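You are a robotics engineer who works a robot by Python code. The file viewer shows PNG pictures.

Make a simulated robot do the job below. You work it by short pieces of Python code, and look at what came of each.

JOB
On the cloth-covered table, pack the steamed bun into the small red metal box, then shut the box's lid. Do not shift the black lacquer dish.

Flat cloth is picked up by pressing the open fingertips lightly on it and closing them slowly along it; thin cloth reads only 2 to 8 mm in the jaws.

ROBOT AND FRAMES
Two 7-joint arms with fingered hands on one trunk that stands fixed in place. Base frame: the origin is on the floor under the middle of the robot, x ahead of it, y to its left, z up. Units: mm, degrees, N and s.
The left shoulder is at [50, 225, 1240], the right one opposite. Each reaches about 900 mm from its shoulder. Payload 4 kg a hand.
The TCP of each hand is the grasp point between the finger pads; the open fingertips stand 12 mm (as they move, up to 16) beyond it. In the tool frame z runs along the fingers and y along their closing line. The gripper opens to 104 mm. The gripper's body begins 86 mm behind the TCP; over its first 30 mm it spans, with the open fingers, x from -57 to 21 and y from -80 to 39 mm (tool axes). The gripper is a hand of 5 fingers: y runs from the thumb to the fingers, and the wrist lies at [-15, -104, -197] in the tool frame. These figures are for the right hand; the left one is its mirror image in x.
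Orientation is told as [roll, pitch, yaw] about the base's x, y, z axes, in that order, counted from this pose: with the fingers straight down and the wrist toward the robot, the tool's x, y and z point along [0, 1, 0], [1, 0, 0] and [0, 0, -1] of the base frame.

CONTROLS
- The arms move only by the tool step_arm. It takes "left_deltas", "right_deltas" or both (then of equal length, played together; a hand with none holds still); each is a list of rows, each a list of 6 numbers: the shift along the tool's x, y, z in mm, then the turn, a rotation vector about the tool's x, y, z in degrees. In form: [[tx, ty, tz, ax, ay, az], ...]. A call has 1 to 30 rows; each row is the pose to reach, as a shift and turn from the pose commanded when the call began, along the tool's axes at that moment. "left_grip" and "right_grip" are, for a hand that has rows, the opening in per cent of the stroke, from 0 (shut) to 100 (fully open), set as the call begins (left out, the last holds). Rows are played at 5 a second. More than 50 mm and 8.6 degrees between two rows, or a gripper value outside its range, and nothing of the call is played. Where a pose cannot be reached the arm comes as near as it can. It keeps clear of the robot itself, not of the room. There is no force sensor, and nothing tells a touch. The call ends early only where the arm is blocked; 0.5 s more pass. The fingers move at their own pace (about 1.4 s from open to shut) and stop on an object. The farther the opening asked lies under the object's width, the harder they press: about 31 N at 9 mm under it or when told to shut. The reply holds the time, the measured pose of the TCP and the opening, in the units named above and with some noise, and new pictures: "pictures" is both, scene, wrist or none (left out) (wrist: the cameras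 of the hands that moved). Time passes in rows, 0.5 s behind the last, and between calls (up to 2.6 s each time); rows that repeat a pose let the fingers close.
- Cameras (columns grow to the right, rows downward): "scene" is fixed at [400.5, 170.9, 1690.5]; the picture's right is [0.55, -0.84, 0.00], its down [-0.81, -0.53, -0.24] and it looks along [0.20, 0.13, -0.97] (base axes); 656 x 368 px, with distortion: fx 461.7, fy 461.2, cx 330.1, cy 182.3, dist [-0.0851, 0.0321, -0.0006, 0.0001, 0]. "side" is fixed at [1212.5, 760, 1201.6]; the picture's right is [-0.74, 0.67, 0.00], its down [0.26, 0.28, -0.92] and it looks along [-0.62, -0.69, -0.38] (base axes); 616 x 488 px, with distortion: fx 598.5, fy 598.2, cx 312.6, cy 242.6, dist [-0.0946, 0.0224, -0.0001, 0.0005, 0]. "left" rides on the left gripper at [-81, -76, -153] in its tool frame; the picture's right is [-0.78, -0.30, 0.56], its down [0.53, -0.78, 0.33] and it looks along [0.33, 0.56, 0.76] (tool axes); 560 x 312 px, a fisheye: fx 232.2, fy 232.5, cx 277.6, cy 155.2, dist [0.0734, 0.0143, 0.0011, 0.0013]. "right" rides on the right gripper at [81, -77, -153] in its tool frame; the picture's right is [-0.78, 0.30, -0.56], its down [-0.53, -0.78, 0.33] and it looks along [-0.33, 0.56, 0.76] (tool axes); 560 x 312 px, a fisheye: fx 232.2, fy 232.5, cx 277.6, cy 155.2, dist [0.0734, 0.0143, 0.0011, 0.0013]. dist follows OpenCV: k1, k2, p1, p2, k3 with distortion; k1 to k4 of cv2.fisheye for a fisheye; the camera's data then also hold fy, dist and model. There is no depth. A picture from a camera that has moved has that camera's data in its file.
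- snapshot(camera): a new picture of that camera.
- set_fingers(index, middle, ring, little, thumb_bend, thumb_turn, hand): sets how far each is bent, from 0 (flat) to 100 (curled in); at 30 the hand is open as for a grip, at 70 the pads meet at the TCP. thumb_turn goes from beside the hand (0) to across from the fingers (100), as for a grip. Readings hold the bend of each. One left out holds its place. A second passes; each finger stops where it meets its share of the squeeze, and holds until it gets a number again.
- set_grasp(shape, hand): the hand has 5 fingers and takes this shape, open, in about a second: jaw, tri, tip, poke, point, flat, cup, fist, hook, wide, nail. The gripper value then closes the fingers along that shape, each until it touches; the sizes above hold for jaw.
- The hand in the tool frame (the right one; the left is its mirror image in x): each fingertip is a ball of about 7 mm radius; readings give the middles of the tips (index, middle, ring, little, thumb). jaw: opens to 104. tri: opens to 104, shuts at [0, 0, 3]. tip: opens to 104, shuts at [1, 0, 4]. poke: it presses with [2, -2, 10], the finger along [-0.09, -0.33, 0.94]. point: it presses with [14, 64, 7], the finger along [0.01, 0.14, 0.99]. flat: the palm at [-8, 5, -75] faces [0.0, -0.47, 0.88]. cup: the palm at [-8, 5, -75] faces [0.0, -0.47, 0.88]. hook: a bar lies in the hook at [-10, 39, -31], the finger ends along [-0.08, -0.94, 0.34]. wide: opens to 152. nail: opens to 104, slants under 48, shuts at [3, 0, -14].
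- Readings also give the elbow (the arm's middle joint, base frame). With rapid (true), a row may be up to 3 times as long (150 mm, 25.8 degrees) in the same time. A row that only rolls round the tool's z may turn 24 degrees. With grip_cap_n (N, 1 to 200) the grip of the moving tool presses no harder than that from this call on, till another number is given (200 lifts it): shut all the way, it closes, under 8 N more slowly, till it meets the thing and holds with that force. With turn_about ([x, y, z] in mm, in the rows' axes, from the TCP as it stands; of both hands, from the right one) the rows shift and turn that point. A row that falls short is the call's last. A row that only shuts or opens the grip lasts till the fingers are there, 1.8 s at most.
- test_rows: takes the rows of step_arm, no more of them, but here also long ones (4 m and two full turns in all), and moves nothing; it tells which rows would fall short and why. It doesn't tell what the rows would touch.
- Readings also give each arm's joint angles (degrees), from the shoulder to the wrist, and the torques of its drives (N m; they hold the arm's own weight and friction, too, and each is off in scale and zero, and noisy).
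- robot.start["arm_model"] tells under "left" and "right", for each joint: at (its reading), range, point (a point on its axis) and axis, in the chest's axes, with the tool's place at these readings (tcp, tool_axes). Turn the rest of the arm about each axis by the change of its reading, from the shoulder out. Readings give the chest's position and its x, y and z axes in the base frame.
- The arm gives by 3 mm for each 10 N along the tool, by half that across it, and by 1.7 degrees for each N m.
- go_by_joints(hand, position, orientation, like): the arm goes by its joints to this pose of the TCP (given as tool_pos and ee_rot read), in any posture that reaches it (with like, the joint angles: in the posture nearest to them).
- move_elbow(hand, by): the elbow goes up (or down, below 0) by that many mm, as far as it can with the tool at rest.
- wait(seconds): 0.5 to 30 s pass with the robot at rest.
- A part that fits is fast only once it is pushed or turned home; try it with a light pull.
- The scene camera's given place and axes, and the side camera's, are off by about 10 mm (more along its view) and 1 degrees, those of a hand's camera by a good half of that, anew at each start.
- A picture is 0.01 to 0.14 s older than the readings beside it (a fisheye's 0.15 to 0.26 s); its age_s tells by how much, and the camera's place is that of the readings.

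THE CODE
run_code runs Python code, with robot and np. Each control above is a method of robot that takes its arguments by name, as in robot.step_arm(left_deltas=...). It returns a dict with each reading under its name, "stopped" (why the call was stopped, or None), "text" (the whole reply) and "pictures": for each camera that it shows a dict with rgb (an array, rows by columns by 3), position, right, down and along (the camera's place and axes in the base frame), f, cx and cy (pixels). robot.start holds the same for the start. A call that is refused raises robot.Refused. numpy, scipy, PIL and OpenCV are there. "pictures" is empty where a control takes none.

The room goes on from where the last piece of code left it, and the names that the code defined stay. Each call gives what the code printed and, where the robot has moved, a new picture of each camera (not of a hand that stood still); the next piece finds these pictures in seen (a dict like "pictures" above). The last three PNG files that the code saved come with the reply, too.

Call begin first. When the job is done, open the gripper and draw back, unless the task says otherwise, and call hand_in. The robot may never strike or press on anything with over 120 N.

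Request:
begin()

```text
The code runs in /workdir/runs/start0.
t: 0.0
left_tool_pos: [372.7, 446.8, 1020.5]
left_ee_rot: [0.0, 0.0, 25.1]
left_gripper_width: 103.5
left_shape: jaw
left_bend: [30.0, 30.0, 30.0, 30.0, 30.0, 97.0]
left_fingertips: [[-6.2, 57.2, 3.3], [10.6, 58.5, 4.1], [27.8, 60.2, 0.7], [43.7, 57.4, -18.5], [-0.1, -59.0, 2.1]]
left_joint angles: [-26.0, 60.1, 37.7, 135.8, 47.9, -89.4, 45.8]
left_joint torques: [2.58, 12.83, 5.68, 1.31, -0.59, 0.64, -0.03]
left_elbow: [-6.7, 532.8, 1087.0]
right_tool_pos: [533.2, -0.1, 983.3]
right_ee_rot: [0.0, 0.0, 25.2]
right_gripper_width: 103.6
right_shape: jaw
right_bend: [30.0, 30.0, 30.0, 30.0, 30.0, 97.0]
right_fingertips: [[5.7, 58.4, 3.3], [-11.2, 58.8, 3.6], [-28.2, 59.1, 0.1], [-42.6, 56.0, -18.8], [0.4, -59.7, 2.6]]
right_joint angles: [58.3, 23.8, -62.3, 107.7, 38.8, -83.6, 43.8]
right_joint torques: [16.06, -1.28, 6.46, 3.69, -0.21, 0.59, 0.04]
right_elbow: [333.4, -350.6, 1074.3]
chest position: [-0.2, -0.2, 1239.3]
chest axes: [[1.0, 0.0, 0.0], [0.0, 1.0, 0.0], [0.0, 0.0, 1.0]]
at 0 s; pictures: scene, right, left, side
```

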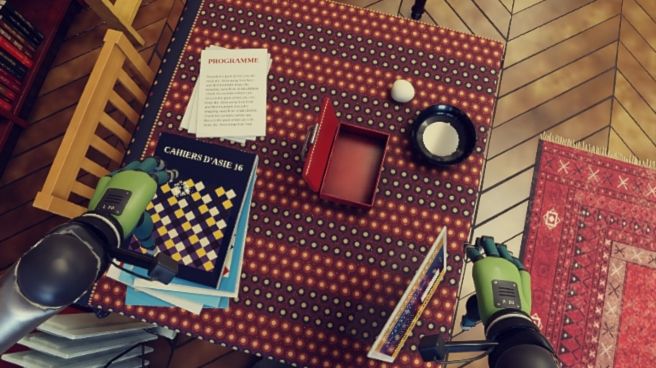

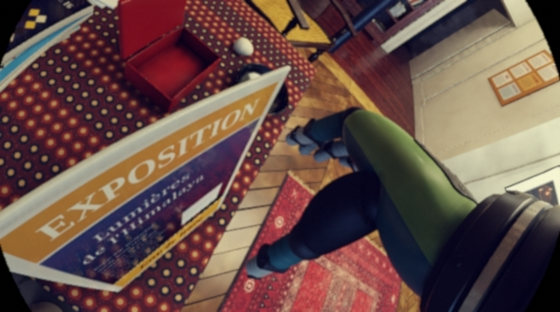

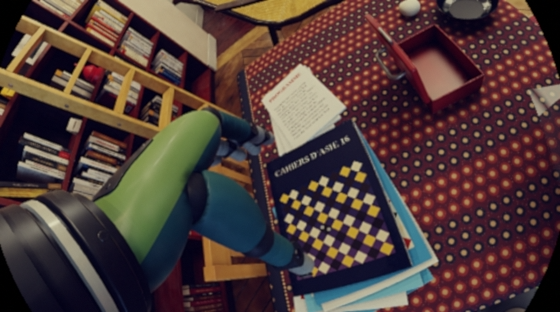

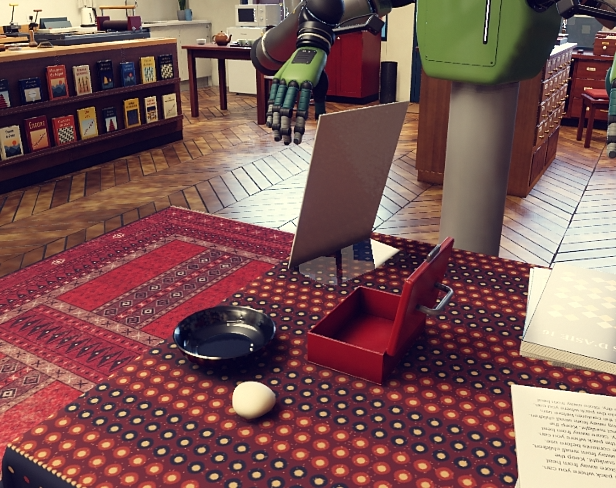

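```python
import numpy as np, cv2
from PIL import Image
S=robot.start
print(S.keys())
for k,p in S['pictures'].items():
    print(k,{a:(b if a!='rgb' else b.shape) for a,b in p.items()})
print(S['arm_model'])
def crop(p,box,scale,name):
    im=Image.fromarray(p['rgb']).crop(box)
    im=im.resize((int(im.width*scale),int(im.height*scale)),Image.BICUBIC); im.save(name)
crop(S['pictures']['scene'],(280,50,500,230),5,'a.png')
crop(S['pictures']['side'],(160,210,480,440),4,'b.png')
```

```text
dict_keys(['stopped', 'text', 't', 'left_tool_pos', 'left_ee_rot', 'left_gripper_width', 'left_shape', 'left_bend', 'left_fingertips', 'left_joint angles', 'left_joint torques', 'left_elbow', 'right_tool_pos', 'right_ee_rot', 'right_gripper_width', 'right_shape', 'right_bend', 'right_fingertips', 'right_joint angles', 'right_joint torques', 'right_elbow', 'chest position', 'chest axes', 'pictures', 'arm_model'])
scene {'position': array([ 400.5,  170.9, 1690.5]), 'right': array([ 0.5474, -0.8369,  0.    ]), 'down': array([-0.8128, -0.5316, -0.2383]), 'along': array([ 0.1994,  0.1304, -0.9712]), 'f': 461.7, 'cx': 330.1, 'cy': 182.3, 'fy': 461.2, 'dist': array([-0.0851,  0.0321, -0.0006,  0.0001,  0.    ]), 'model': 'radial', 'age_s': 0.032, 'rgb': (368, 656, 3)}
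right {'position': array([ 430.6,   42. , 1137.9]), 'right': array([ 0.5984, -0.5765,  0.5563]), 'down': array([-0.4747, -0.8146, -0.3333]), 'along': array([ 0.6453, -0.0647, -0.7612]), 'f': 232.2, 'cx': 277.6, 'cy': 155.2, 'fy': 232.5, 'dist': array([0.0734, 0.0143, 0.0011, 0.0013]), 'model': 'fisheye', 'age_s': 0.218, 'rgb': (312, 560, 3)}
left {'position': array([ 336. ,  340.3, 1173.2]), 'right': array([ 0.0607, -0.8285, -0.5568]), 'down': array([-0.9308,  0.1546, -0.3314]), 'along': array([ 0.3606,  0.5383, -0.7616]), 'f': 232.2, 'cx': 277.6, 'cy': 155.2, 'fy': 232.5, 'dist': array([0.0734, 0.0143, 0.0011, 0.0013]), 'model': 'fisheye', 'age_s': 0.166, 'rgb': (312, 560, 3)}
side {'position': array([1212.5,  760. , 1201.6]), 'right': array([-0.7414,  0.6711,  0.    ]), 'down': array([ 0.2564,  0.2833, -0.9241]), 'along': array([-0.6201, -0.6851, -0.3821]), 'f': 598.5, 'cx': 312.6, 'cy': 242.6, 'fy': 598.2, 'dist': array([-0.0946,  0.0224, -0.0001,  0.0005,  0.    ]), 'model': 'radial', 'age_s': 0.051, 'rgb': (488, 616, 3)}
{'left': {'at': [-25.97, 60.14, 37.66, 135.83, 47.87, -89.42, 45.83], 'range': [[-66.0, 170.0], [-23.0, 147.0], [-147.0, 147.0], [2.0, 144.0], [-164.0, 164.0], [-115.0, 115.0], [-172.0, 172.0]], 'point': [[50.0, 155.0, 0.0], [50.0, 225.0, 0.0], [27.1, 316.1, -47.0], [-7.4, 534.6, -154.1], [89.0, 507.8, -115.0], [271.7, 415.7, -22.7], [301.6, 429.8, -66.6]], 'axis': [[0.0, -1.0, 0.0], [0.899, 0.0, -0.4379], [0.218, -0.8672, 0.4477], [0.2486, -0.3942, -0.8847], [-0.814, 0.4101, -0.4115], [-0.2226, -0.8744, -0.4312], [-0.5448, -0.2553, 0.7988]], 'slides': [False, False, False, False, False, False, False], 'tcp': [372.6, 446.4, -220.0], 'tool_axes': [[-0.4249, 0.9052, -0.0005], [0.9052, 0.4249, -0.0003], [0.0, -0.0005, -1.0]]}, 'right': {'at': [58.27, 23.85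, -62.31, 107.66, 38.8, -83.6, 43.75], 'range': [[-66.0, 170.0], [-23.0, 147.0], [-147.0, 147.0], [2.0, 144.0], [-164.0, 164.0], [-115.0, 115.0], [-172.0, 172.0]], 'point': [[50.0, -155.0, 0.0], [50.0, -225.0, 0.0], [131.7, -267.5, -50.5], [333.3, -350.3, -164.2], [381.7, -258.7, -135.9], [446.1, -58.0, -58.9], [476.1, -43.9, -102.8]], 'axis': [[0.0, -1.0, 0.0], [-0.5259, 0.0, -0.8506], [0.7779, -0.4043, -0.4809], [0.3059, -0.425, 0.852], [0.287, 0.8944, 0.3431], [0.8072, -0.4186, 0.4161], [0.5445, 0.2562, -0.7986]], 'slides': [False, False, False, False, False, False, False], 'tcp': [534.2, 0.1, -256.1], 'tool_axes': [[-0.4256, 0.9049, 0.0001], [0.9049, 0.4256, 0.0], [-0.0001, 0.0001, -1.0]]}}
at 0 s; pictures: a.png, b.png
```

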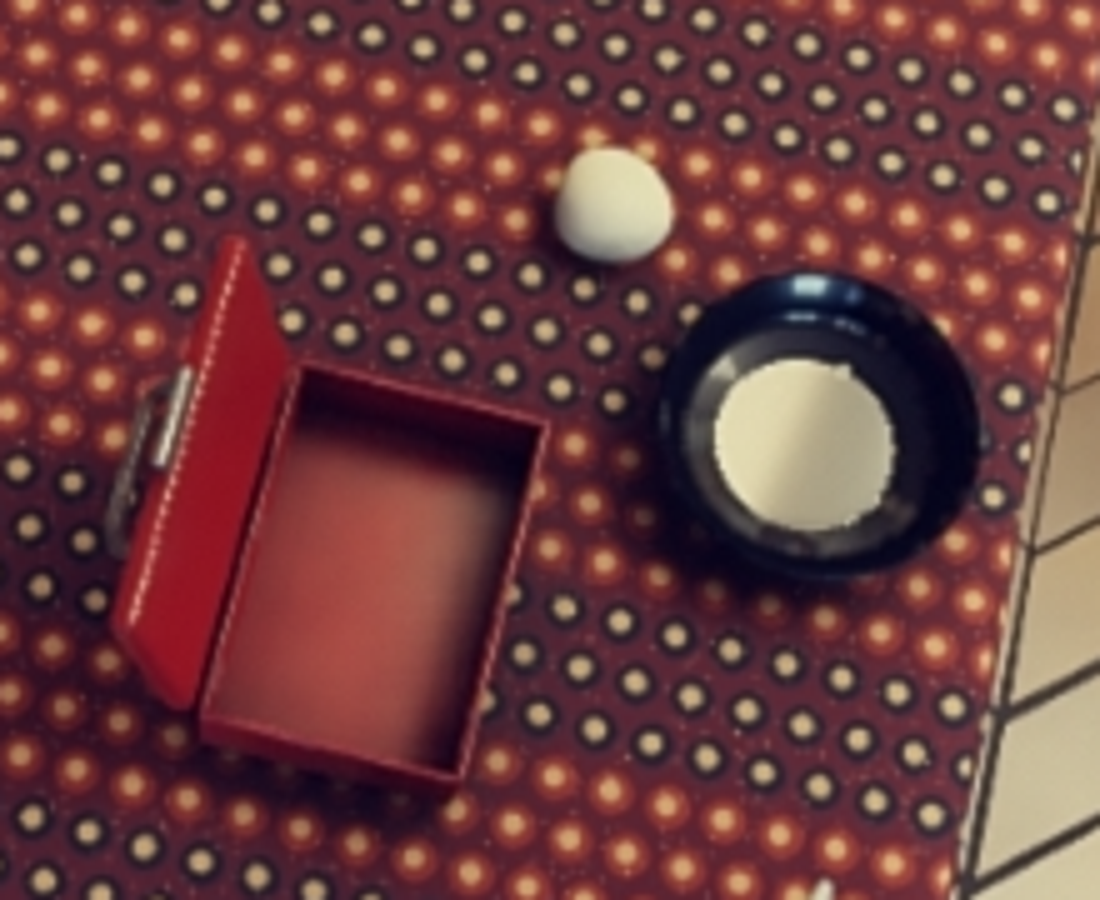

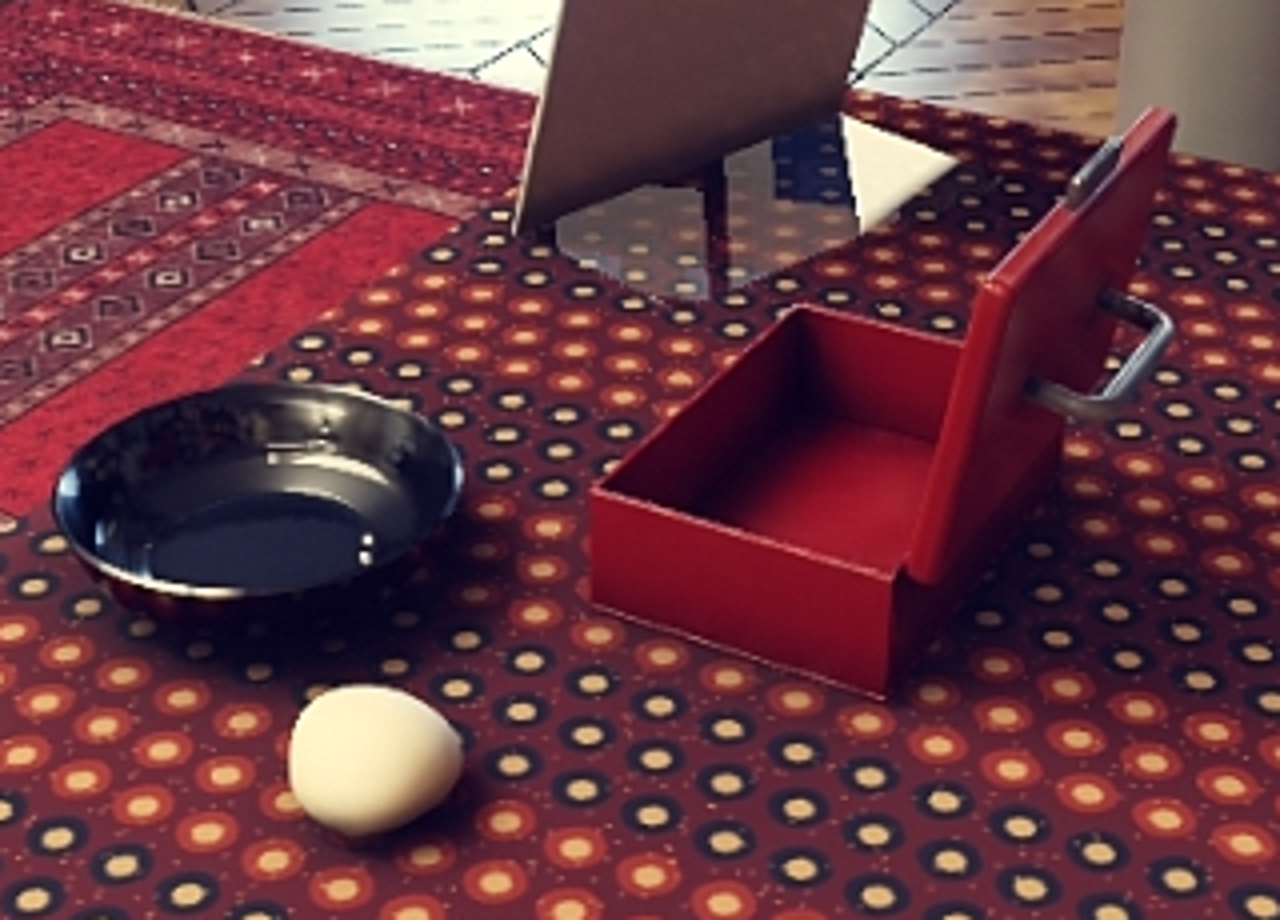

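```python
from scipy.spatial.transform import Rotation as Rot
np.set_printoptions(precision=1,suppress=True,linewidth=150)
def Kof(p): return np.array([[p['f'],0,p['cx']],[0,p['fy'],p['cy']],[0,0,1.]])
def Rc(p):
    M=np.array([p['right'],p['down'],p['along']],float).T
    u,s,v=np.linalg.svd(M); return u@v
def ray(p,uv):
    pt=np.array([[uv]],float)
    if p['model']=='fisheye':
        n=cv2.fisheye.undistortPoints(pt,Kof(p),np.array(p['dist'],float))[0,0]
    else:
        n=cv2.undistortPoints(pt,Kof(p),np.array(p['dist'],float))[0,0]
    d=Rc(p)@np.array([n[0],n[1],1.]); return np.array(p['position'],float),d/np.linalg.norm(d)
def proj(p,X):
    X=np.atleast_2d(np.array(X,float)); c=(X-p['position'])@Rc(p)
    if p['model']=='fisheye':
        r=np.hypot(c[:,0],c[:,1]); th=np.arctan2(r,c[:,2]); k=p['dist']
        td=th*(1+k[0]*th**2+k[1]*th**4+k[2]*th**6+k[3]*th**8)
        return np.c_[p['f']*td*c[:,0]/r+p['cx'],p['fy']*td*c[:,1]/r+p['cy']]
    return cv2.projectPoints(c,np.zeros(3),np.zeros(3),Kof(p),np.array(p['dist'],float))[0][:,0]
def tri(*obs):
    A=np.zeros((3,3));b=np.zeros(3);rs=[]
    for p,uv in obs:
        o,d=ray(p,uv);M=np.eye(3)-np.outer(d,d);A+=M;b+=M@o;rs.append((o,M))
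    X=np.linalg.solve(A,b); return X,np.array([np.linalg.norm(M@(X-o)) for o,M in rs])
def onz(p,uv,z):
    o,d=ray(p,uv); return o+d*(z-o[2])/d[2]
P0=S['pictures']; sc=P0['scene']; sd=P0['side']
a=lambda x,y:(280+(x+.5)/5-.5,50+(y+.5)/5-.5)
b=lambda x,y:(160+(x+.5)/4-.5,210+(y+.5)/4-.5)
pts={'bun':(a(614,205),b(374,758)),
'far front':(a(547,425),b(595,490)),
'far hinge':(a(301,366),b(893,573)),
'near front':(a(460,779),b(800,307)),
'lid far top':(a(236,238),b(993,283)),
'lid near top':(a(120,625),b(1163,112)),
'dish':(a(818,425),b(259,492)),
'poster top far':((445,226),(320,115)),
'poster top near':((392,362),(409,102)),
}
for k,(u,v) in pts.items(): print(k,*tri((sc,u),(sd,v)))
crop(P0['right'],(100,0,320,130),5,'a.png')
crop(P0['left'],(340,0,560,130),5,'b.png')
crop(P0['scene'],(340,200,560,368),5,'c.png')
```

```text
bun [862.6 274.  747.5] [6. 6.]
far front [744.3 242.4 781. ] [5.6 5.6]
far hinge [708.6 343.  781.3] [4.3 4.3]
near front [595.5 193.9 782.3] [4.4 4.4]
lid far top [701.4 369.6 891.4] [4.7 4.7]
lid near top [552.7 322.3 891.7] [4. 4.]
dish [815.3 146.6 765. ] [6.5 6.5]
poster top far [ 576.2   81.1 1029.9] [4.9 4.9]
poster top near [ 363.1   61.2 1028.4] [13.1 13.1]
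at 0 s; pictures: a.png, b.png, c.png
```

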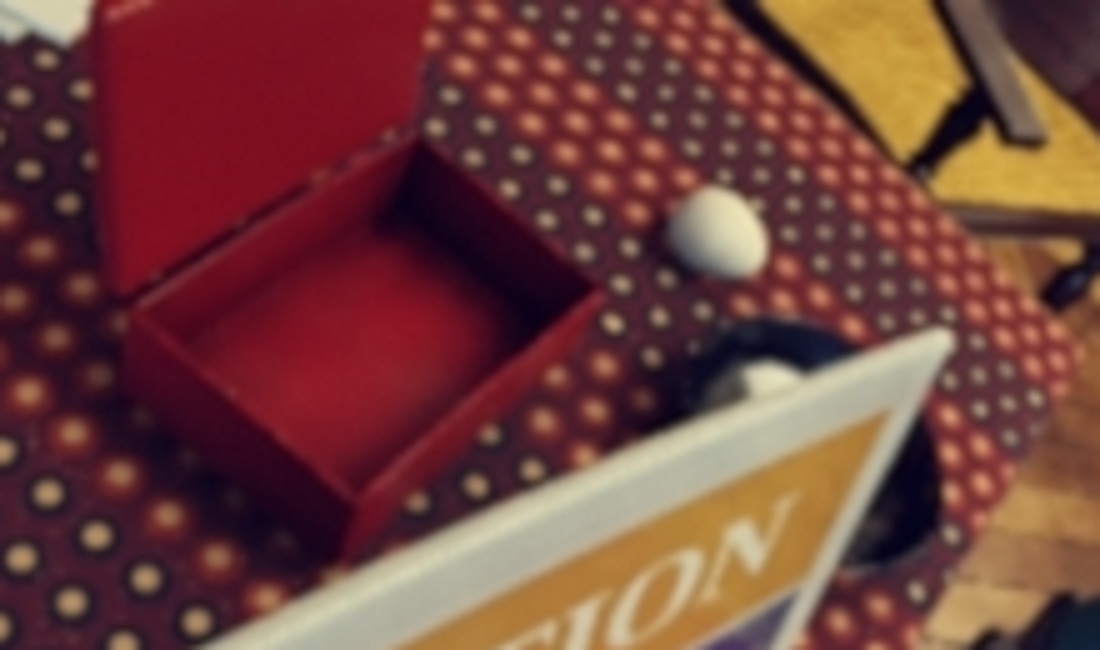

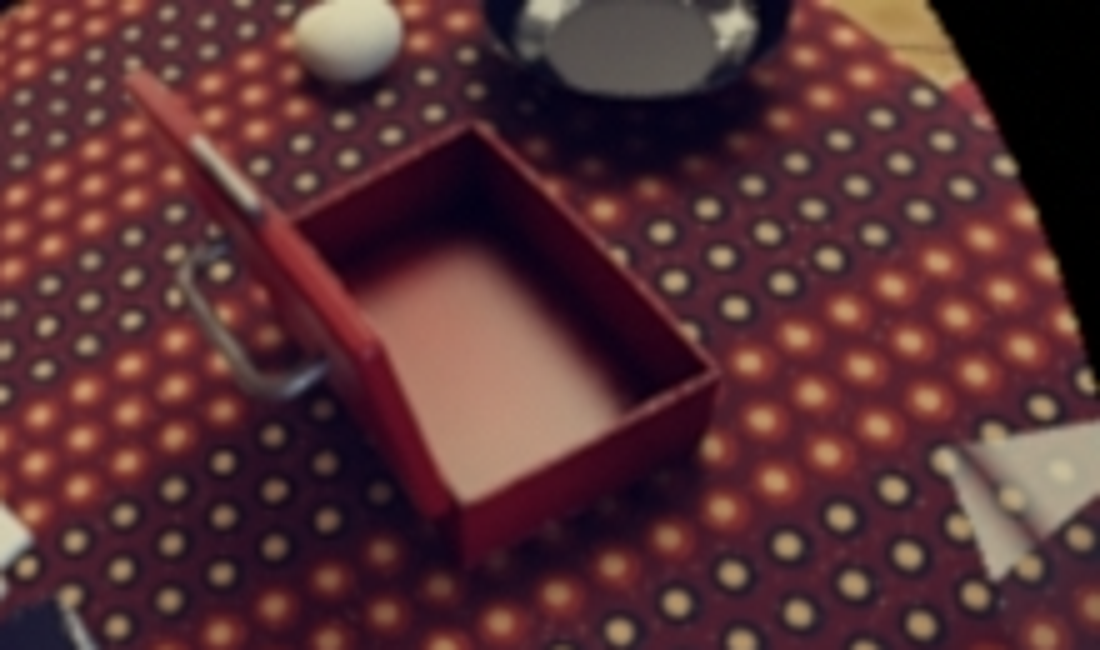

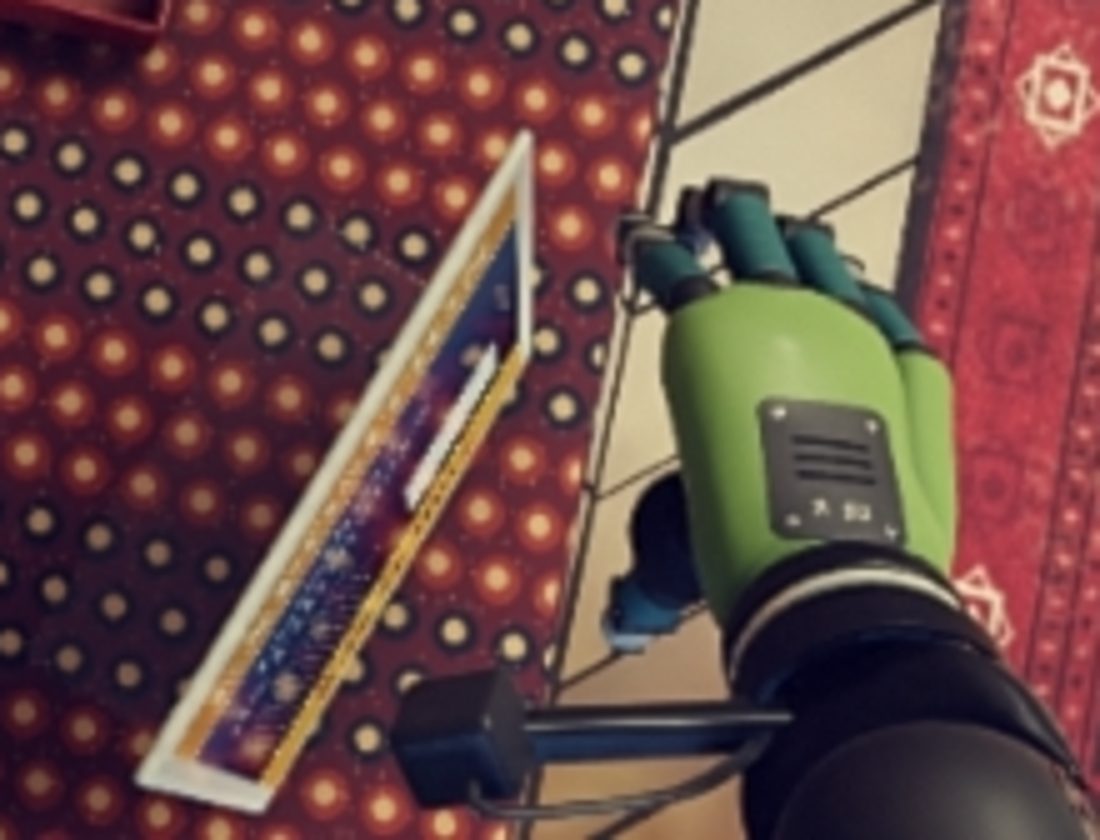

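```python
rr=lambda x,y:(100+(x+.5)/5-.5,0+(y+.5)/5-.5)
ll=lambda x,y:(340+(x+.5)/5-.5,0+(y+.5)/5-.5)
c=lambda x,y:(340+(x+.5)/5-.5,200+(y+.5)/5-.5)
obs={'bun':dict(scene=a(614,205),side=b(374,758),right=rr(717,233),left=ll(347,37)),
'far front':dict(scene=a(547,425),side=b(595,490),right=rr(602,293),left=ll(474,122)),
'far hinge':dict(scene=a(301,366),side=b(893,573),right=rr(420,135)),
'near front':dict(scene=a(460,779),side=b(800,307),right=rr(355,507),left=ll(717,372)),
'near hinge':dict(scene=a(205,717),right=rr(132,312),left=ll(463,508)),
'lid far top':dict(scene=a(236,238),side=b(993,283),left=ll(133,73)),
'lid near top':dict(scene=a(120,625),side=b(1163,112),left=ll(376,350)),
'poster top far':dict(scene=c(527,130),side=(320,115),right=rr(950,330)),
'poster top near':dict(scene=c(137,775),side=(409,102)),
}
for k,o in obs.items():
    print(k,*tri(*[(P0[n],uv) for n,uv in o.items()]))
    if 'left' in o and 'right' in o: print('   hands',*tri(*[(P0[n],o[n]) for n in('left','right')]))
from scipy.optimize import least_squares
def adj(p,d):
    q=dict(p); R=Rc(p)@Rot.from_rotvec(np.radians(d[3:])).as_matrix()
    q['position']=p['position']+Rc(p)@d[:3]; q['right'],q['down'],q['along']=R.T; return q
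cams=['scene','side','right','left']; keys=list(obs)
sig={'scene':[7,7,12,.7,.7,.7],'side':[7,7,12,.7,.7,.7],'right':[4,4,6,.5,.5,.5],'left':[4,4,6,.5,.5,.5]}
def res(x):
    r=[];C={n:adj(P0[n],x[6*i:6*i+6]) for i,n in enumerate(cams)}
    for i,n in enumerate(cams): r+=list(x[6*i:6*i+6]/sig[n])
    for j,k in enumerate(keys):
        for n,uv in obs[k].items(): r+=list((proj(C[n],x[24+3*j:27+3*j])[0]-uv)/0.6)
    return np.array(r)
x0=np.r_[np.zeros(24),np.concatenate([tri(*[(P0[n],uv) for n,uv in obs[k].items()])[0] for k in keys])]
s=least_squares(res,x0); print(s.cost, s.x[:24].reshape(4,6))
for j,k in enumerate(keys): print(k,s.x[24+3*j:27+3*j])
```

```text
bun [863.1 274.7 756.6] [9.  7.5 8.4 8.5]
   hands [842.6 269.8 777.8] [2.2 2.2]
far front [745.9 242.8 787.9] [8.3 6.1 6.1 5.7]
   hands [737.3 240.2 800.8] [2.2 2.2]
far hinge [712.3 345.4 787.7] [8.1 4.6 6.6]
near front [598.1 194.7 787.3] [6.9 4.3 4.8 3.4]
   hands [596.7 194.  794.7] [2.3 2.3]
near hinge [559.9 293.7 798.5] [4.8 5.3 0.7]
   hands [564.1 294.1 795.2] [2.4 2.4]
lid far top [702.6 367.6 894.5] [7.  3.7 5.5]
lid near top [553.9 320.4 894. ] [6.2 3.  5. ]
poster top far [ 577.9   82.  1032.6] [6.1 4.2 3.3]
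poster top near [ 362.7   81.9 1028.6] [3.4 3.4]
9.216155764307791 [[ 6.6  0.9 -3.1  0.6  0.1  0.2]
 [ 1.5 -0.3  4.6 -0.1 -0.1  0.1]
 [-1.9  1.9  1.5 -0.5  0.4 -0. ]
 [-3.2 -1.6  0.7 -0.5 -0.1 -0.3]]
bun [869.8 274.4 753.9]
far front [752.2 242.4 785.1]
far hinge [717.9 343.3 785.9]
near front [603.3 193.8 784.1]
near hinge [570.2 295.8 782.8]
lid far top [710.6 369.9 894.2]
lid near top [561.  321.5 892.4]
poster top far [ 582.3   80.1 1029.8]
poster top near [ 368.5   80.6 1026.4]
at 0 s; pictures: none, as the robot has not moved
```

```python
CAL={n:s.x[6*i:6*i+6].copy() for i,n in enumerate(cams)}
R0=np.array([[0,1,0],[1,0,0],[0,0,-1.]]).T
def Rof(rpy): return Rot.from_euler('xyz',rpy,degrees=True).as_matrix()@R0
def rpyof(R): return Rot.from_matrix(R@R0.T).as_euler('xyz',degrees=True)
cmd={h:(np.array(S[h+'_tool_pos'],float),Rof(S[h+'_ee_rot'])) for h in('left','right')}
last=S
def rows_to(h,way,step=25,astep=5):
    p0,Ra=cmd[h]; rows=[]; pp,Rp=p0,Ra
    for p,R in way:
        p=np.array(p,float); R=Rof(R) if np.shape(R)==(3,) else R
        rv=Rot.from_matrix(Rp.T@R).as_rotvec()
        n=int(max(1,np.ceil(np.linalg.norm(p-pp)/step),np.ceil(np.degrees(np.linalg.norm(rv))/astep)))
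        for i in range(1,n+1):
            q=pp+(p-pp)*i/n; Q=Rp@Rot.from_rotvec(rv*i/n).as_matrix()
            rows.append([float(v) for v in np.r_[Ra.T@(q-p0),np.degrees(Rot.from_matrix(Ra.T@Q).as_rotvec())]])
        pp,Rp=p,R
    return rows,(pp,Rp)
def show(r,h='left'):
    print('t',r['t'],'stopped',r['stopped'],'pos',r[h+'_tool_pos'],'rot',r[h+'_ee_rot'],'w',r[h+'_gripper_width'],'\n  q',r[h+'_joint angles'],'tq',r[h+'_joint torques'],'elbow',r[h+'_elbow'])
def move(h,way,step=25,astep=5,hold=0,**kw):
    global last
    rows,end=rows_to(h,way,step,astep); rows+= [rows[-1]]*hold
    r=robot.step_arm(**{h+'_deltas':rows},**kw); last=r
    cmd[h]=end; show(r,h)
    e=np.linalg.norm(np.array(r[h+'_tool_pos'])-end[0])
    if r['stopped'] or e>4: print('!! err',e,r['text'][:600])
    return r
def test(h,way,step=80,astep=20):
    rows,_=rows_to(h,way,step,astep); r=robot.test_rows(**{h+'_deltas':rows}); print(r['text']); return r
test('left',[([650,270,980],[0,0,0]),([868,274,755],[0,-31,3])])
W=np.array([15,-104,-197.])
for bnd in (20,10,0):
    r=robot.set_fingers(index=bnd,middle=bnd,ring=bnd,little=bnd,hand='left')
    t=np.array(r['left_fingertips']); print(bnd,r['left_bend'],t.tolist(),np.linalg.norm(t-W,axis=1))
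r=robot.set_grasp(shape='flat',hand='left')
t=np.array(r['left_fingertips']); print(r['left_bend'],t.tolist(),np.linalg.norm(t-W,axis=1))
```

```text
left hand would fall short: row 9 (row 9: the arm is stretched; short by 53.0 mm and 5.0 degrees; no clear posture reaches the last pose from here)
left fingertips at the last pose, as now bent (base frame): [[919.0, 271.0, 782.0], [920.0, 288.0, 782.0], [918.0, 305.0, 786.0], [905.0, 319.0, 800.0], [819.0, 271.0, 723.0]]
20 [19.0, 20.0, 20.0, 24.0, 24.0, 97.0] [[-7.9, 72.8, -4.4], [11.1, 75.8, -0.5], [28.4, 73.4, -4.4], [46.0, 60.5, -22.5], [0.2, -59.8, 2.0]] [262.4 266.4 262.2 241.8 204.4]
10 [9.0, 10.0, 10.0, 11.0, 33.0, 99.0] [[-9.6, 84.7, -12.4], [10.8, 91.8, -7.6], [31.2, 86.9, -12.5], [50.2, 69.0, -28.0], [0.0, -60.3, 1.3]] [265.1 272.4 266.  244.4 203.6]
0 [0.0, 0.0, 0.0, 0.0, 31.0, 99.0] [[-12.8, 98.2, -25.9], [10.5, 106.5, -19.7], [33.2, 98.1, -24.2], [52.6, 76.4, -36.4], [-0.7, -59.2, 2.5]] [266.3 275.3 266.5 244.4 205.1]
[0.0, 0.0, 0.0, 0.0, 32.0, 8.0] [[-10.8, 96.3, -24.6], [10.5, 106.5, -19.7], [33.2, 98.1, -24.2], [54.9, 76.0, -36.8], [-46.1, 53.5, -46.0]] [265.5 275.3 266.5 244.2 226.6]
at 4 s; pictures: scene, left, side
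```

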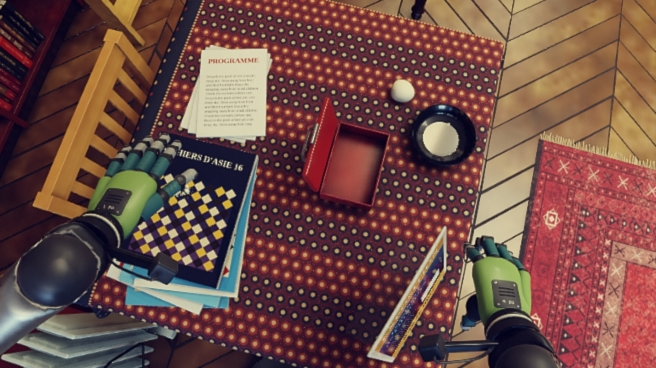

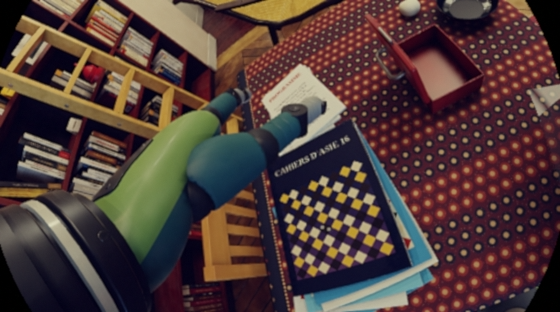

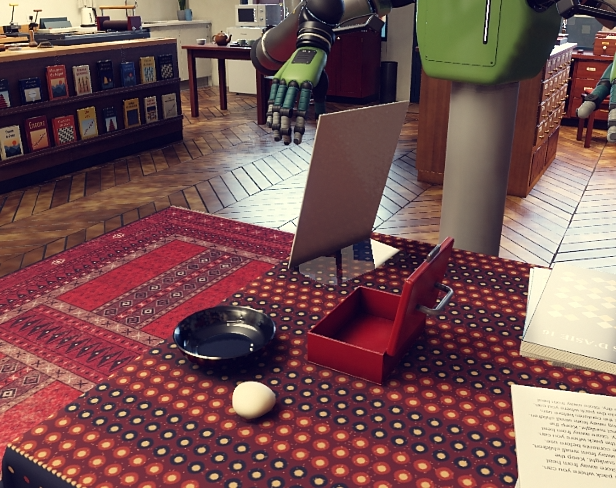

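```python
views=[]
def snap(cs=('left','scene','side')):
    r=robot.wait(seconds=0.6); out={'r':r}
    for n in cs:
        q=robot.snapshot(camera=n); out[n]=q['pictures'][n]
    views.append(out); return out
test('left',[([450,400,1040],[0,0,15]),([640,290,1010],[0,-10,5])])
move('left',[([450,400,1040],[0,0,15]),([640,290,1010],[0,-10,5])])
v=snap()
```

```text
every row is in reach
left fingertips at the last pose, as now bent (base frame): [[731.0, 287.0, 1051.0], [740.0, 310.0, 1047.0], [729.0, 331.0, 1050.0], [703.0, 351.0, 1059.0], [689.0, 248.0, 1064.0]]
t 7.1 stopped None pos [640.0, 288.7, 1009.5] rot [0.0, -10.0, 5.0] w 96.1 
  q [-57.8, 136.6, 34.1, 101.6, 47.6, -36.2, 91.6] tq [15.08, 5.73, 7.01, -3.31, -0.5, 0.12, -0.01] elbow [281.8, 455.9, 1365.7]
at 8 s; pictures: scene, left, side
```

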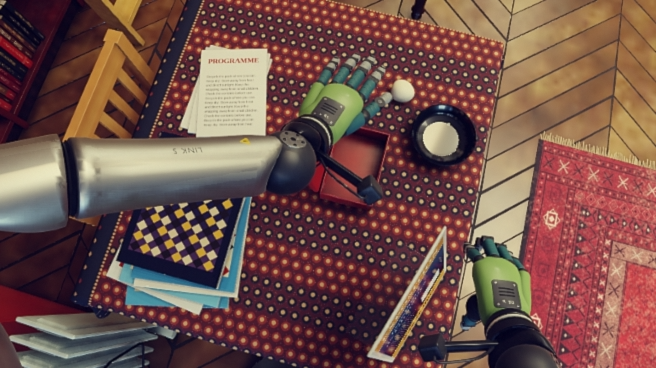

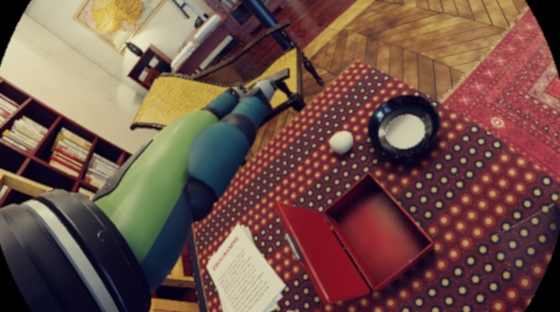

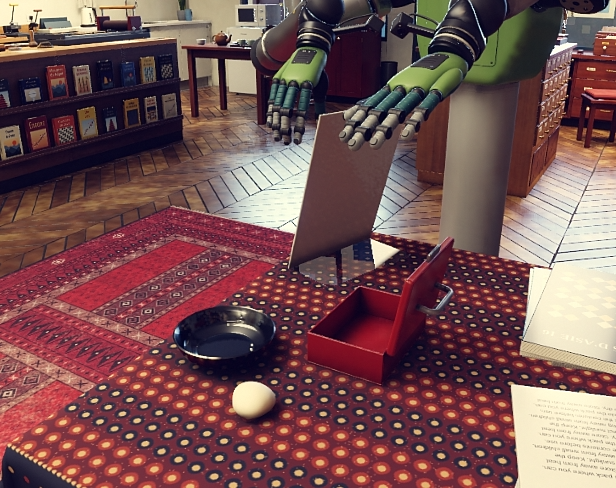

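```python
r=robot.move_elbow(hand='left',by=-250); show(r)
test('left',[([740,265,930],[0,-10,3])])
move('left',[([740,265,930],[0,-10,3])])
v=snap()
crop(v['left'],(200,60,480,312),4,'a.png')
```

```text
t 8.8 stopped None pos [640.3, 288.2, 1010.1] rot [-0.1, -10.1, 4.9] w 96.1 
  q [-66.3, 129.6, 48.2, 101.9, 47.9, -43.1, 81.7] tq [15.48, 4.34, 7.39, -2.55, -0.55, 0.34, -0.1] elbow [270.0, 483.9, 1326.5]
left hand would fall short: row 2 (row 2: joint 1, 2 at its end (1 is at the shoulder); short by 57.0 mm and 1.0 degrees; another posture of the arm reaches the last pose)
left fingertips at the last pose, as now bent (base frame): [[831.0, 259.0, 971.0], [840.0, 281.0, 967.0], [831.0, 302.0, 970.0], [805.0, 323.0, 979.0], [789.0, 226.0, 985.0]]
t 10.1 stopped None pos [697.1, 275.1, 965.6] rot [-0.2, -9.9, 3.9] w 96.1 
  q [-66.6, 146.4, 32.9, 86.9, 48.2, -27.7, 94.9] tq [17.13, 3.46, 6.09, -4.54, -0.56, -0.07, 0.01] elbow [330.5, 408.8, 1342.7]
!! err 56.6549203511928 t: 10.1
left_tool_pos: [697.1, 275.1, 965.6]
left_ee_rot: [-0.2, -9.9, 3.9]
left_gripper_width: 96.1
left_shape: flat
left_bend: [0.0, 0.0, 0.0, 0.0, 70.0, 0.0]
left_fingertips: [[-10.8, 96.3, -24.6], [10.5, 106.5, -19.7], [32.9, 98.1, -23.7], [54.9, 76.0, -36.8], [-41.2, 55.9, -46.4]]
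left_joint angles: [-66.6, 146.4, 32.9, 86.9, 48.2, -27.7, 94.9]
left_joint torques: [17.13, 3.46, 6.09, -4.54, -0.56, -0.07, 0.01]
left_elbow: [330.5, 408.8, 1342.7]
left hand out of reach, approached as far as the arm can: row 4 (row 4: joint 1, 2 at its end (1 is at the shoulder); short by 14.0 mm and 0.0 deg
at 11 s; pictures: scene, left, side, a.png
```

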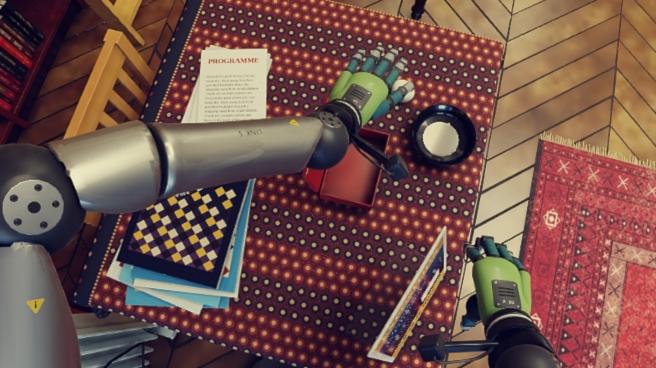

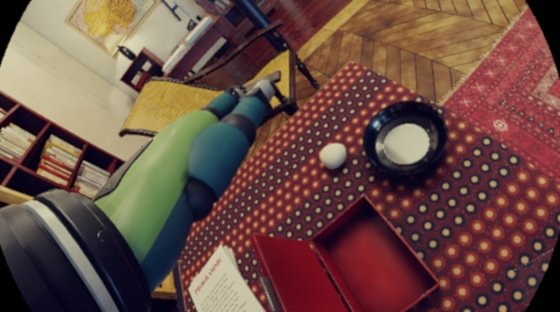

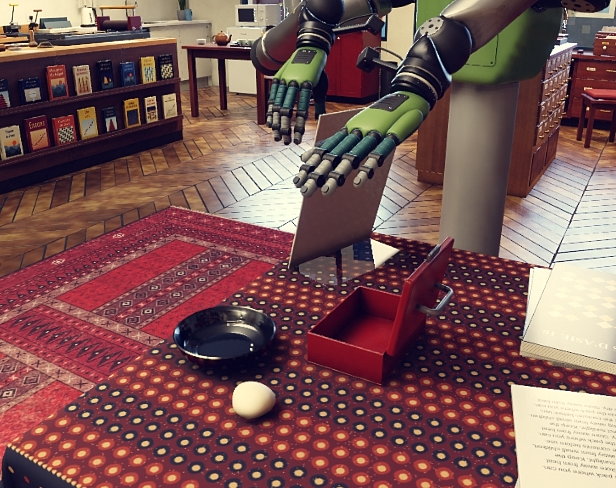

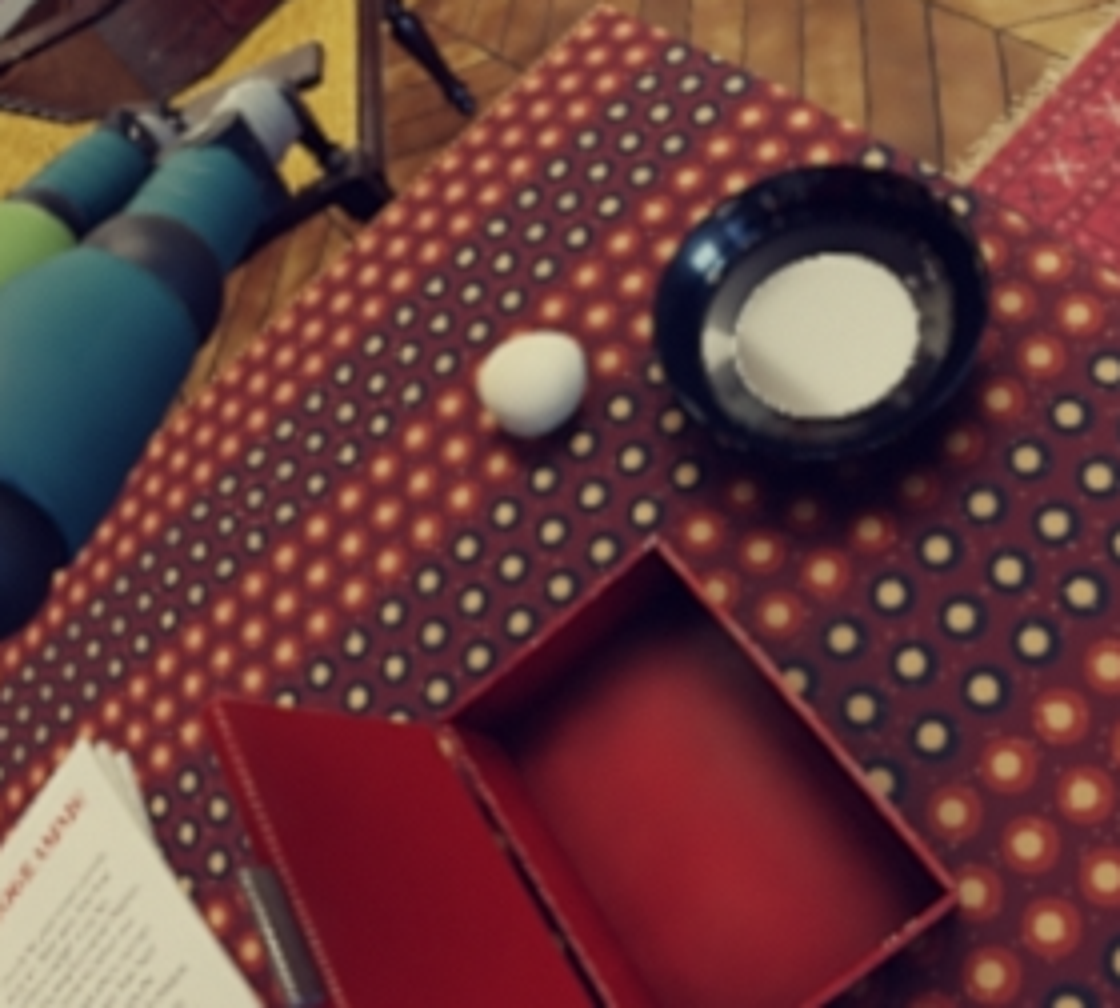

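```python
AM=S['arm_model']; CH=np.array(S['chest position'])
def fk(h,q):
    m=AM[h]; R=np.eye(3); t=np.zeros(3); pts=[]
    for i in range(7):
        p=np.array(m['point'][i]); ax=np.array(m['axis'][i]); ax=ax/np.linalg.norm(ax)
        pts.append(R@p+t+CH)
        Q=Rot.from_rotvec(ax*np.radians(q[i]-m['at'][i])).as_matrix()
        t=t+R@(p-Q@p); R=R@Q
    return R@np.array(m['tcp'])+t+CH, R@np.array(m['tool_axes']).T, np.array(pts)
def ik(h,p,R,q0,w=0.02):
    R=Rof(R) if np.shape(R)==(3,) else R
    rg=np.array(AM[h]['range'])
    def f(q):
        P,Q,_=fk(h,q); return np.r_[P-p,5*np.degrees(Rot.from_matrix(Q.T@R).as_rotvec()),w*(q-q0)]
    s=least_squares(f,np.clip(q0,rg[:,0]+1,rg[:,1]-1),bounds=(rg[:,0],rg[:,1])); return s.x,np.linalg.norm(f(s.x)[:6])
def sync(h,r=None):
    r=r or last; cmd[h]=(np.array(r[h+'_tool_pos'],float),Rof(r[h+'_ee_rot']))
qn=np.array(last['left_joint angles']); print(fk('left',qn)[0], last['left_tool_pos'])
for q0 in ([59,4,0,10,0,0,0],[59,10,-60,20,60,0,0],[59,10,60,20,-60,0,0]):
    q,e=ik('left',np.array([780,265,800.]),[0,-10,3],np.array(q0,float)); print(q,e,fk('left',q)[2][3])
for q0 in ([40,30,-45,90,0,-60,0],[40,30,45,90,0,-60,0],[58,24,-62,107,39,-83,43],[60,40,-60,90,0,-60,0]):
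    q,e=ik('left',np.array([620,420,1050.]),[0,-20,10],np.array(q0,float)); print(q,e,fk('left',q)[2][3])
```

```text
[696.1 275.6 964.3] [697.1, 275.1, 965.6]
[ 45.9   4.3   0.5  41.5   3.3 -40.5  -0.9] 0.013287804083864005 [ 314.2  251.4 1010.7]
[ 56.1  21.9 -59.9  41.5  33.4 -33.5  33.1] 0.021859886174192728 [ 330.3  339.2 1062.8]
[ 55.9 -13.2  59.3  41.5 -27.2 -35.9 -35. ] 0.021721906246448524 [ 341.   161.7 1054.6]
[ 26.7  41.5  -1.3 105.2  27.9 -73.   19.7] 0.006935384058842886 [ 185.7  456.2 1013.7]
[ 31.7  13.9  19.8 105.2  12.3 -83.4  -8.5] 0.0030700210078636234 [243.5 315.7 961.6]
[ 50.3  70.6 -48.4 105.2  38.1 -54.4  50.8] 0.008236307640823117 [ 158.6  549.9 1166.1]
[ 43.1  67.9 -38.6 105.2  37.5 -56.8  47.1] 0.009262395582014795 [ 159.   544.4 1145.3]
at 11 s; pictures: none, as the robot has not moved
```

```python
def path(h,qa,qb,n=8):
    for t in np.linspace(0,1,n+1):
        q=qa+(qb-qa)*t;P,Q,pts=fk(h,q); print(P,'wrist',pts[5],'elbow',pts[3])
qt,e=ik('left',np.array([560,430,1060.]),[0,-10,15],np.array([40,60,-35,110,38,-60,45.])); print(qt,e)
qa,e=ik('left',np.array([450,400,1040.]),[0,0,15],np.array([-40,85,38,130,48,-70,60.])); print(qa,e)
path('left',qa,qt)
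print()
qs=np.array(S['left_joint angles']); path('left',qs,qt)
```

```text
[ 39.9  72.5 -31.6 111.3  47.1 -70.3  47.5] 0.0017143097479926732
[-39.4  90.8  38.7 127.5  58.8 -67.9  59.4] 0.0020989418408112488
[ 450.  400. 1040.] wrist [ 345.2  387.4 1237.3] elbow [  72.7  574.6 1242.6]
[ 457.3  421.3 1042.9] wrist [ 347.9  403.6 1237.3] elbow [  65.2  574.9 1231.3]
[ 465.3  437.4 1043.9] wrist [ 351.9  416.5 1235.6] elbow [  62.   574.5 1217.9]
[ 475.   448.  1043.6] wrist [ 358.   425.7 1232.9] elbow [  63.6  573.3 1203.6]
[ 487.2  453.1 1042.9] wrist [ 366.5  430.8 1230. ] elbow [  70.   571.2 1189.6]
[ 502.   453.1 1043.1] wrist [ 377.8  431.5 1227.9] elbow [  81.1  568.4 1177.3]
[ 519.4  448.6 1045.4] wrist [ 391.4  427.9 1227.7] elbow [  96.5  564.8 1167.9]
[ 539.   440.5 1050.7] wrist [ 407.   420.2 1230.2] elbow [ 115.4  560.5 1162.4]
[ 560.  430. 1060.] wrist [ 423.7  409.  1236.1] elbow [ 136.8  555.4 1161.8]

[ 372.3  446.3 1019.1] wrist [ 271.5  415.8 1216.5] elbow [  -7.8  534.3 1085. ]
[ 402.7  433.  1019.2] wrist [ 295.1  412.2 1214.3] elbow [  18.4  537.4 1083.8]
[ 431.2  421.4 1021.3] wrist [ 318.1  407.8 1213.8] elbow [  43.2  540.3 1086.7]
[ 457.8  412.5 1025. ] wrist [ 339.9  403.4 1215. ] elbow [  66.1  543.1 1093.3]
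[ 482.3  406.9 1030. ] wrist [ 360.3  399.9 1217.4] elbow [  86.5  545.7 1103. ]
[ 504.9  405.4 1036.1] wrist [ 379.   398.  1220.9] elbow [ 104.1  548.2 1115.4]
[ 525.4  408.6 1043.1] wrist [ 395.9  398.5 1225.3] elbow [ 118.4  550.7 1129.8]
[ 543.8  416.7 1051.1] wrist [ 410.8  402.1 1230.4] elbow [ 129.3  553.1 1145.4]
[ 560.  430. 1060.] wrist [ 423.7  409.  1236.1] elbow [ 136.8  555.4 1161.8]
at 11 s; pictures: none, as the robot has not moved
```

```python
sync('left')
test('left',[([640,290,1030],[0,-10,5]),([450,400,1050],[0,0,15])])
move('left',[([640,290,1030],[0,-10,5]),([450,400,1050],[0,0,15])])
path('left',np.array(last['left_joint angles']),qt,4)
```

```text
every row is in reach
left fingertips at the last pose, as now bent (base frame): [[544.0, 414.0, 1074.0], [548.0, 438.0, 1068.0], [535.0, 457.0, 1073.0], [507.0, 473.0, 1086.0], [513.0, 375.0, 1095.0]]
t 13.7 stopped None pos [448.4, 401.3, 1049.8] rot [-0.1, -0.1, 14.8] w 96.1 
  q [-6.4, 117.3, -7.9, 127.8, 63.4, -43.8, 74.3] tq [6.37, 13.54, 6.57, -3.22, -0.49, 0.2, -0.08] elbow [88.8, 535.6, 1393.9]
[ 447.6  400.7 1048.7] wrist [ 342.6  388.6 1245.9] elbow [  87.1  537.1 1394.1]
[ 467.5  443.5 1059.5] wrist [ 347.1  421.4 1246.8] elbow [  60.8  562.4 1333.1]
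[ 489.7  463.8 1058.5] wrist [ 361.1  437.7 1239.6] elbow [  61.2  574.1 1266.9]
[ 520.6  459.  1055. ] wrist [ 387.4  434.1 1233. ] elbow [  88.   571.7 1206.4]
[ 560.  430. 1060.] wrist [ 423.7  409.  1236.1] elbow [ 136.8  555.4 1161.8]
at 14 s; pictures: scene, left, side
```

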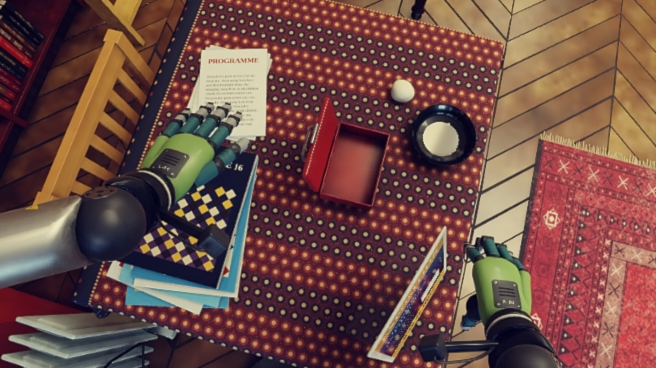

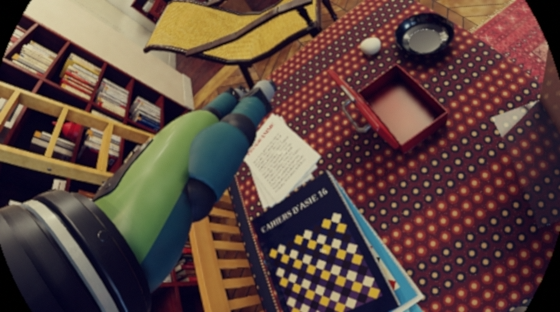

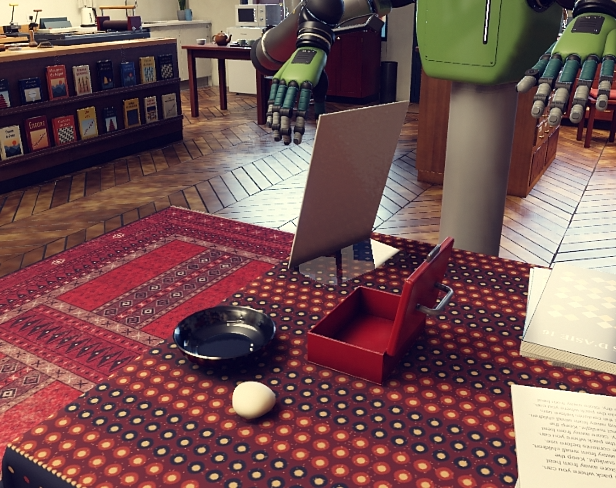

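```python
qt,e=ik('left',np.array([600,400,1050.]),[0,-15,10],np.array([50,50,-40,105,38,-65,40.])); print(qt,e)
path('left',np.array(last['left_joint angles']),qt,4)
r=robot.go_by_joints(hand='left',position=[600,400,1050],orientation=[0,-15,10],like=[float(x) for x in qt]); last=r; show(r)
cmd['left']=(np.array([600,400,1050.]),Rof([0,-15,10]))
test('left',[([700,265,1000],[0,-10,3]),([780,265,880],[0,-10,3])])
```

```text
[ 42.7  66.4 -36.  108.3  40.9 -64.9  45.5] 0.0028276981635933984
[ 447.6  400.7 1048.7] wrist [ 342.6  388.6 1245.9] elbow [  87.1  537.1 1394.1]
[ 473.6  445.  1055.7] wrist [ 348.8  426.1 1240.4] elbow [  60.5  564.8 1324. ]
[ 504.5  461.3 1049.1] wrist [ 367.6  441.1 1224.8] elbow [  66.2  574.8 1248.8]
[ 547.4  445.7 1042.2] wrist [ 402.3  428.9 1211.7] elbow [ 103.1  566.7 1183.2]
[ 600.  400. 1050.] wrist [ 447.8  388.4 1213.5] elbow [ 163.9  540.9 1139.6]
t 16.0 stopped None pos [599.2, 400.6, 1049.7] rot [0.1, -15.0, 10.0] w 96.1 
  q [40.8, 65.4, -33.3, 108.4, 40.3, -65.8, 44.4] tq [11.14, 10.16, 7.78, 1.49, -0.75, 0.85, 0.04] elbow [164.5, 539.0, 1135.1]
every row is in reach
left fingertips at the last pose, as now bent (base frame): [[871.0, 259.0, 921.0], [880.0, 281.0, 917.0], [871.0, 302.0, 921.0], [845.0, 324.0, 930.0], [829.0, 227.0, 935.0]]
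at 16 s; pictures: scene, left, side
```

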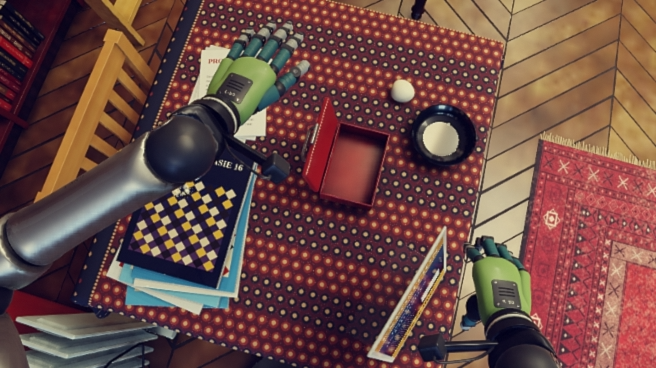

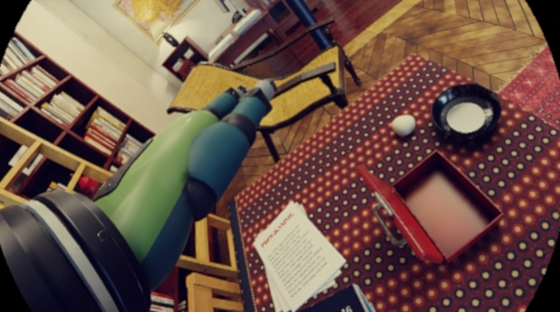

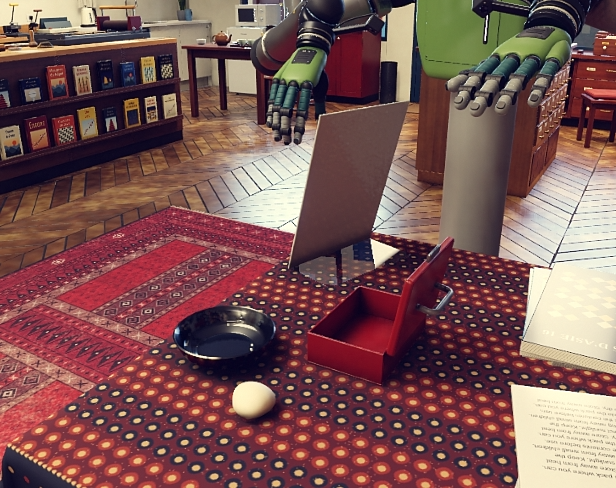

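```python
snap()
move('left',[([790,470,960],[0,-5,0])]); snap()
move('left',[([760,300,990],[0,-5,3]),([770,240,950],[0,-5,3])]); snap()
move('left',[([790,265,870],[0,-5,3])]); snap()
for i,v in enumerate(views): print(i,v['r']['left_tool_pos'],v['left']['position'],proj(v['left'],[868,274,753]))
im=np.vstack([np.hstack([views[2]['left']['rgb'],views[3]['left']['rgb']]),np.hstack([views[4]['left']['rgb'],views[5]['left']['rgb']])])
Image.fromarray(im).save('a.png')
```

```text
t 18.9 stopped None pos [789.3, 470.6, 959.8] rot [0.0, -4.9, -0.1] w 96.1 
  q [74.0, 28.4, -39.1, 18.6, 59.3, -49.0, -21.5] tq [19.6, 4.47, 1.87, 5.0, 0.18, 0.99, 0.02] elbow [352.8, 380.3, 1166.5]
t 22.3 stopped None pos [769.0, 239.0, 949.1] rot [-0.1, -4.8, 3.2] w 96.1 
  q [62.2, 25.8, -50.9, 60.6, 35.4, -61.0, 30.6] tq [19.04, 2.92, 6.01, 3.89, -0.37, 0.98, 0.05] elbow [342.1, 363.4, 1102.0]
t 24.1 stopped None pos [790.6, 265.2, 869.4] rot [-0.2, -4.8, 3.2] w 96.1 
  q [60.4, 20.7, -50.4, 42.9, 36.6, -47.2, 22.8] tq [19.88, 3.57, 3.93, 4.31, -0.36, 0.89, 0.02] elbow [348.8, 335.0, 1086.2]
0 [639.7, 288.7, 1009.5] [ 544.2  198.7 1145.6] [[339.3 143.6]]
1 [697.2, 275.2, 965.4] [ 600.   188.2 1102.8] [[331.3 157.5]]
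2 [599.3, 400.6, 1049.8] [ 501.8  300.7 1177.2] [[402.3 127.1]]
3 [789.6, 470.7, 959.6] [ 699.3  388.6 1105. ] [[439.  125.2]]
4 [769.0, 239.1, 949.4] [ 684.6  155.  1096.5] [[316.5 186.4]]
5 [790.0, 266.4, 868.7] [ 703.1  178.7 1014.4] [[308.5 172. ]]
at 25 s; pictures: scene, left, side, a.png
```

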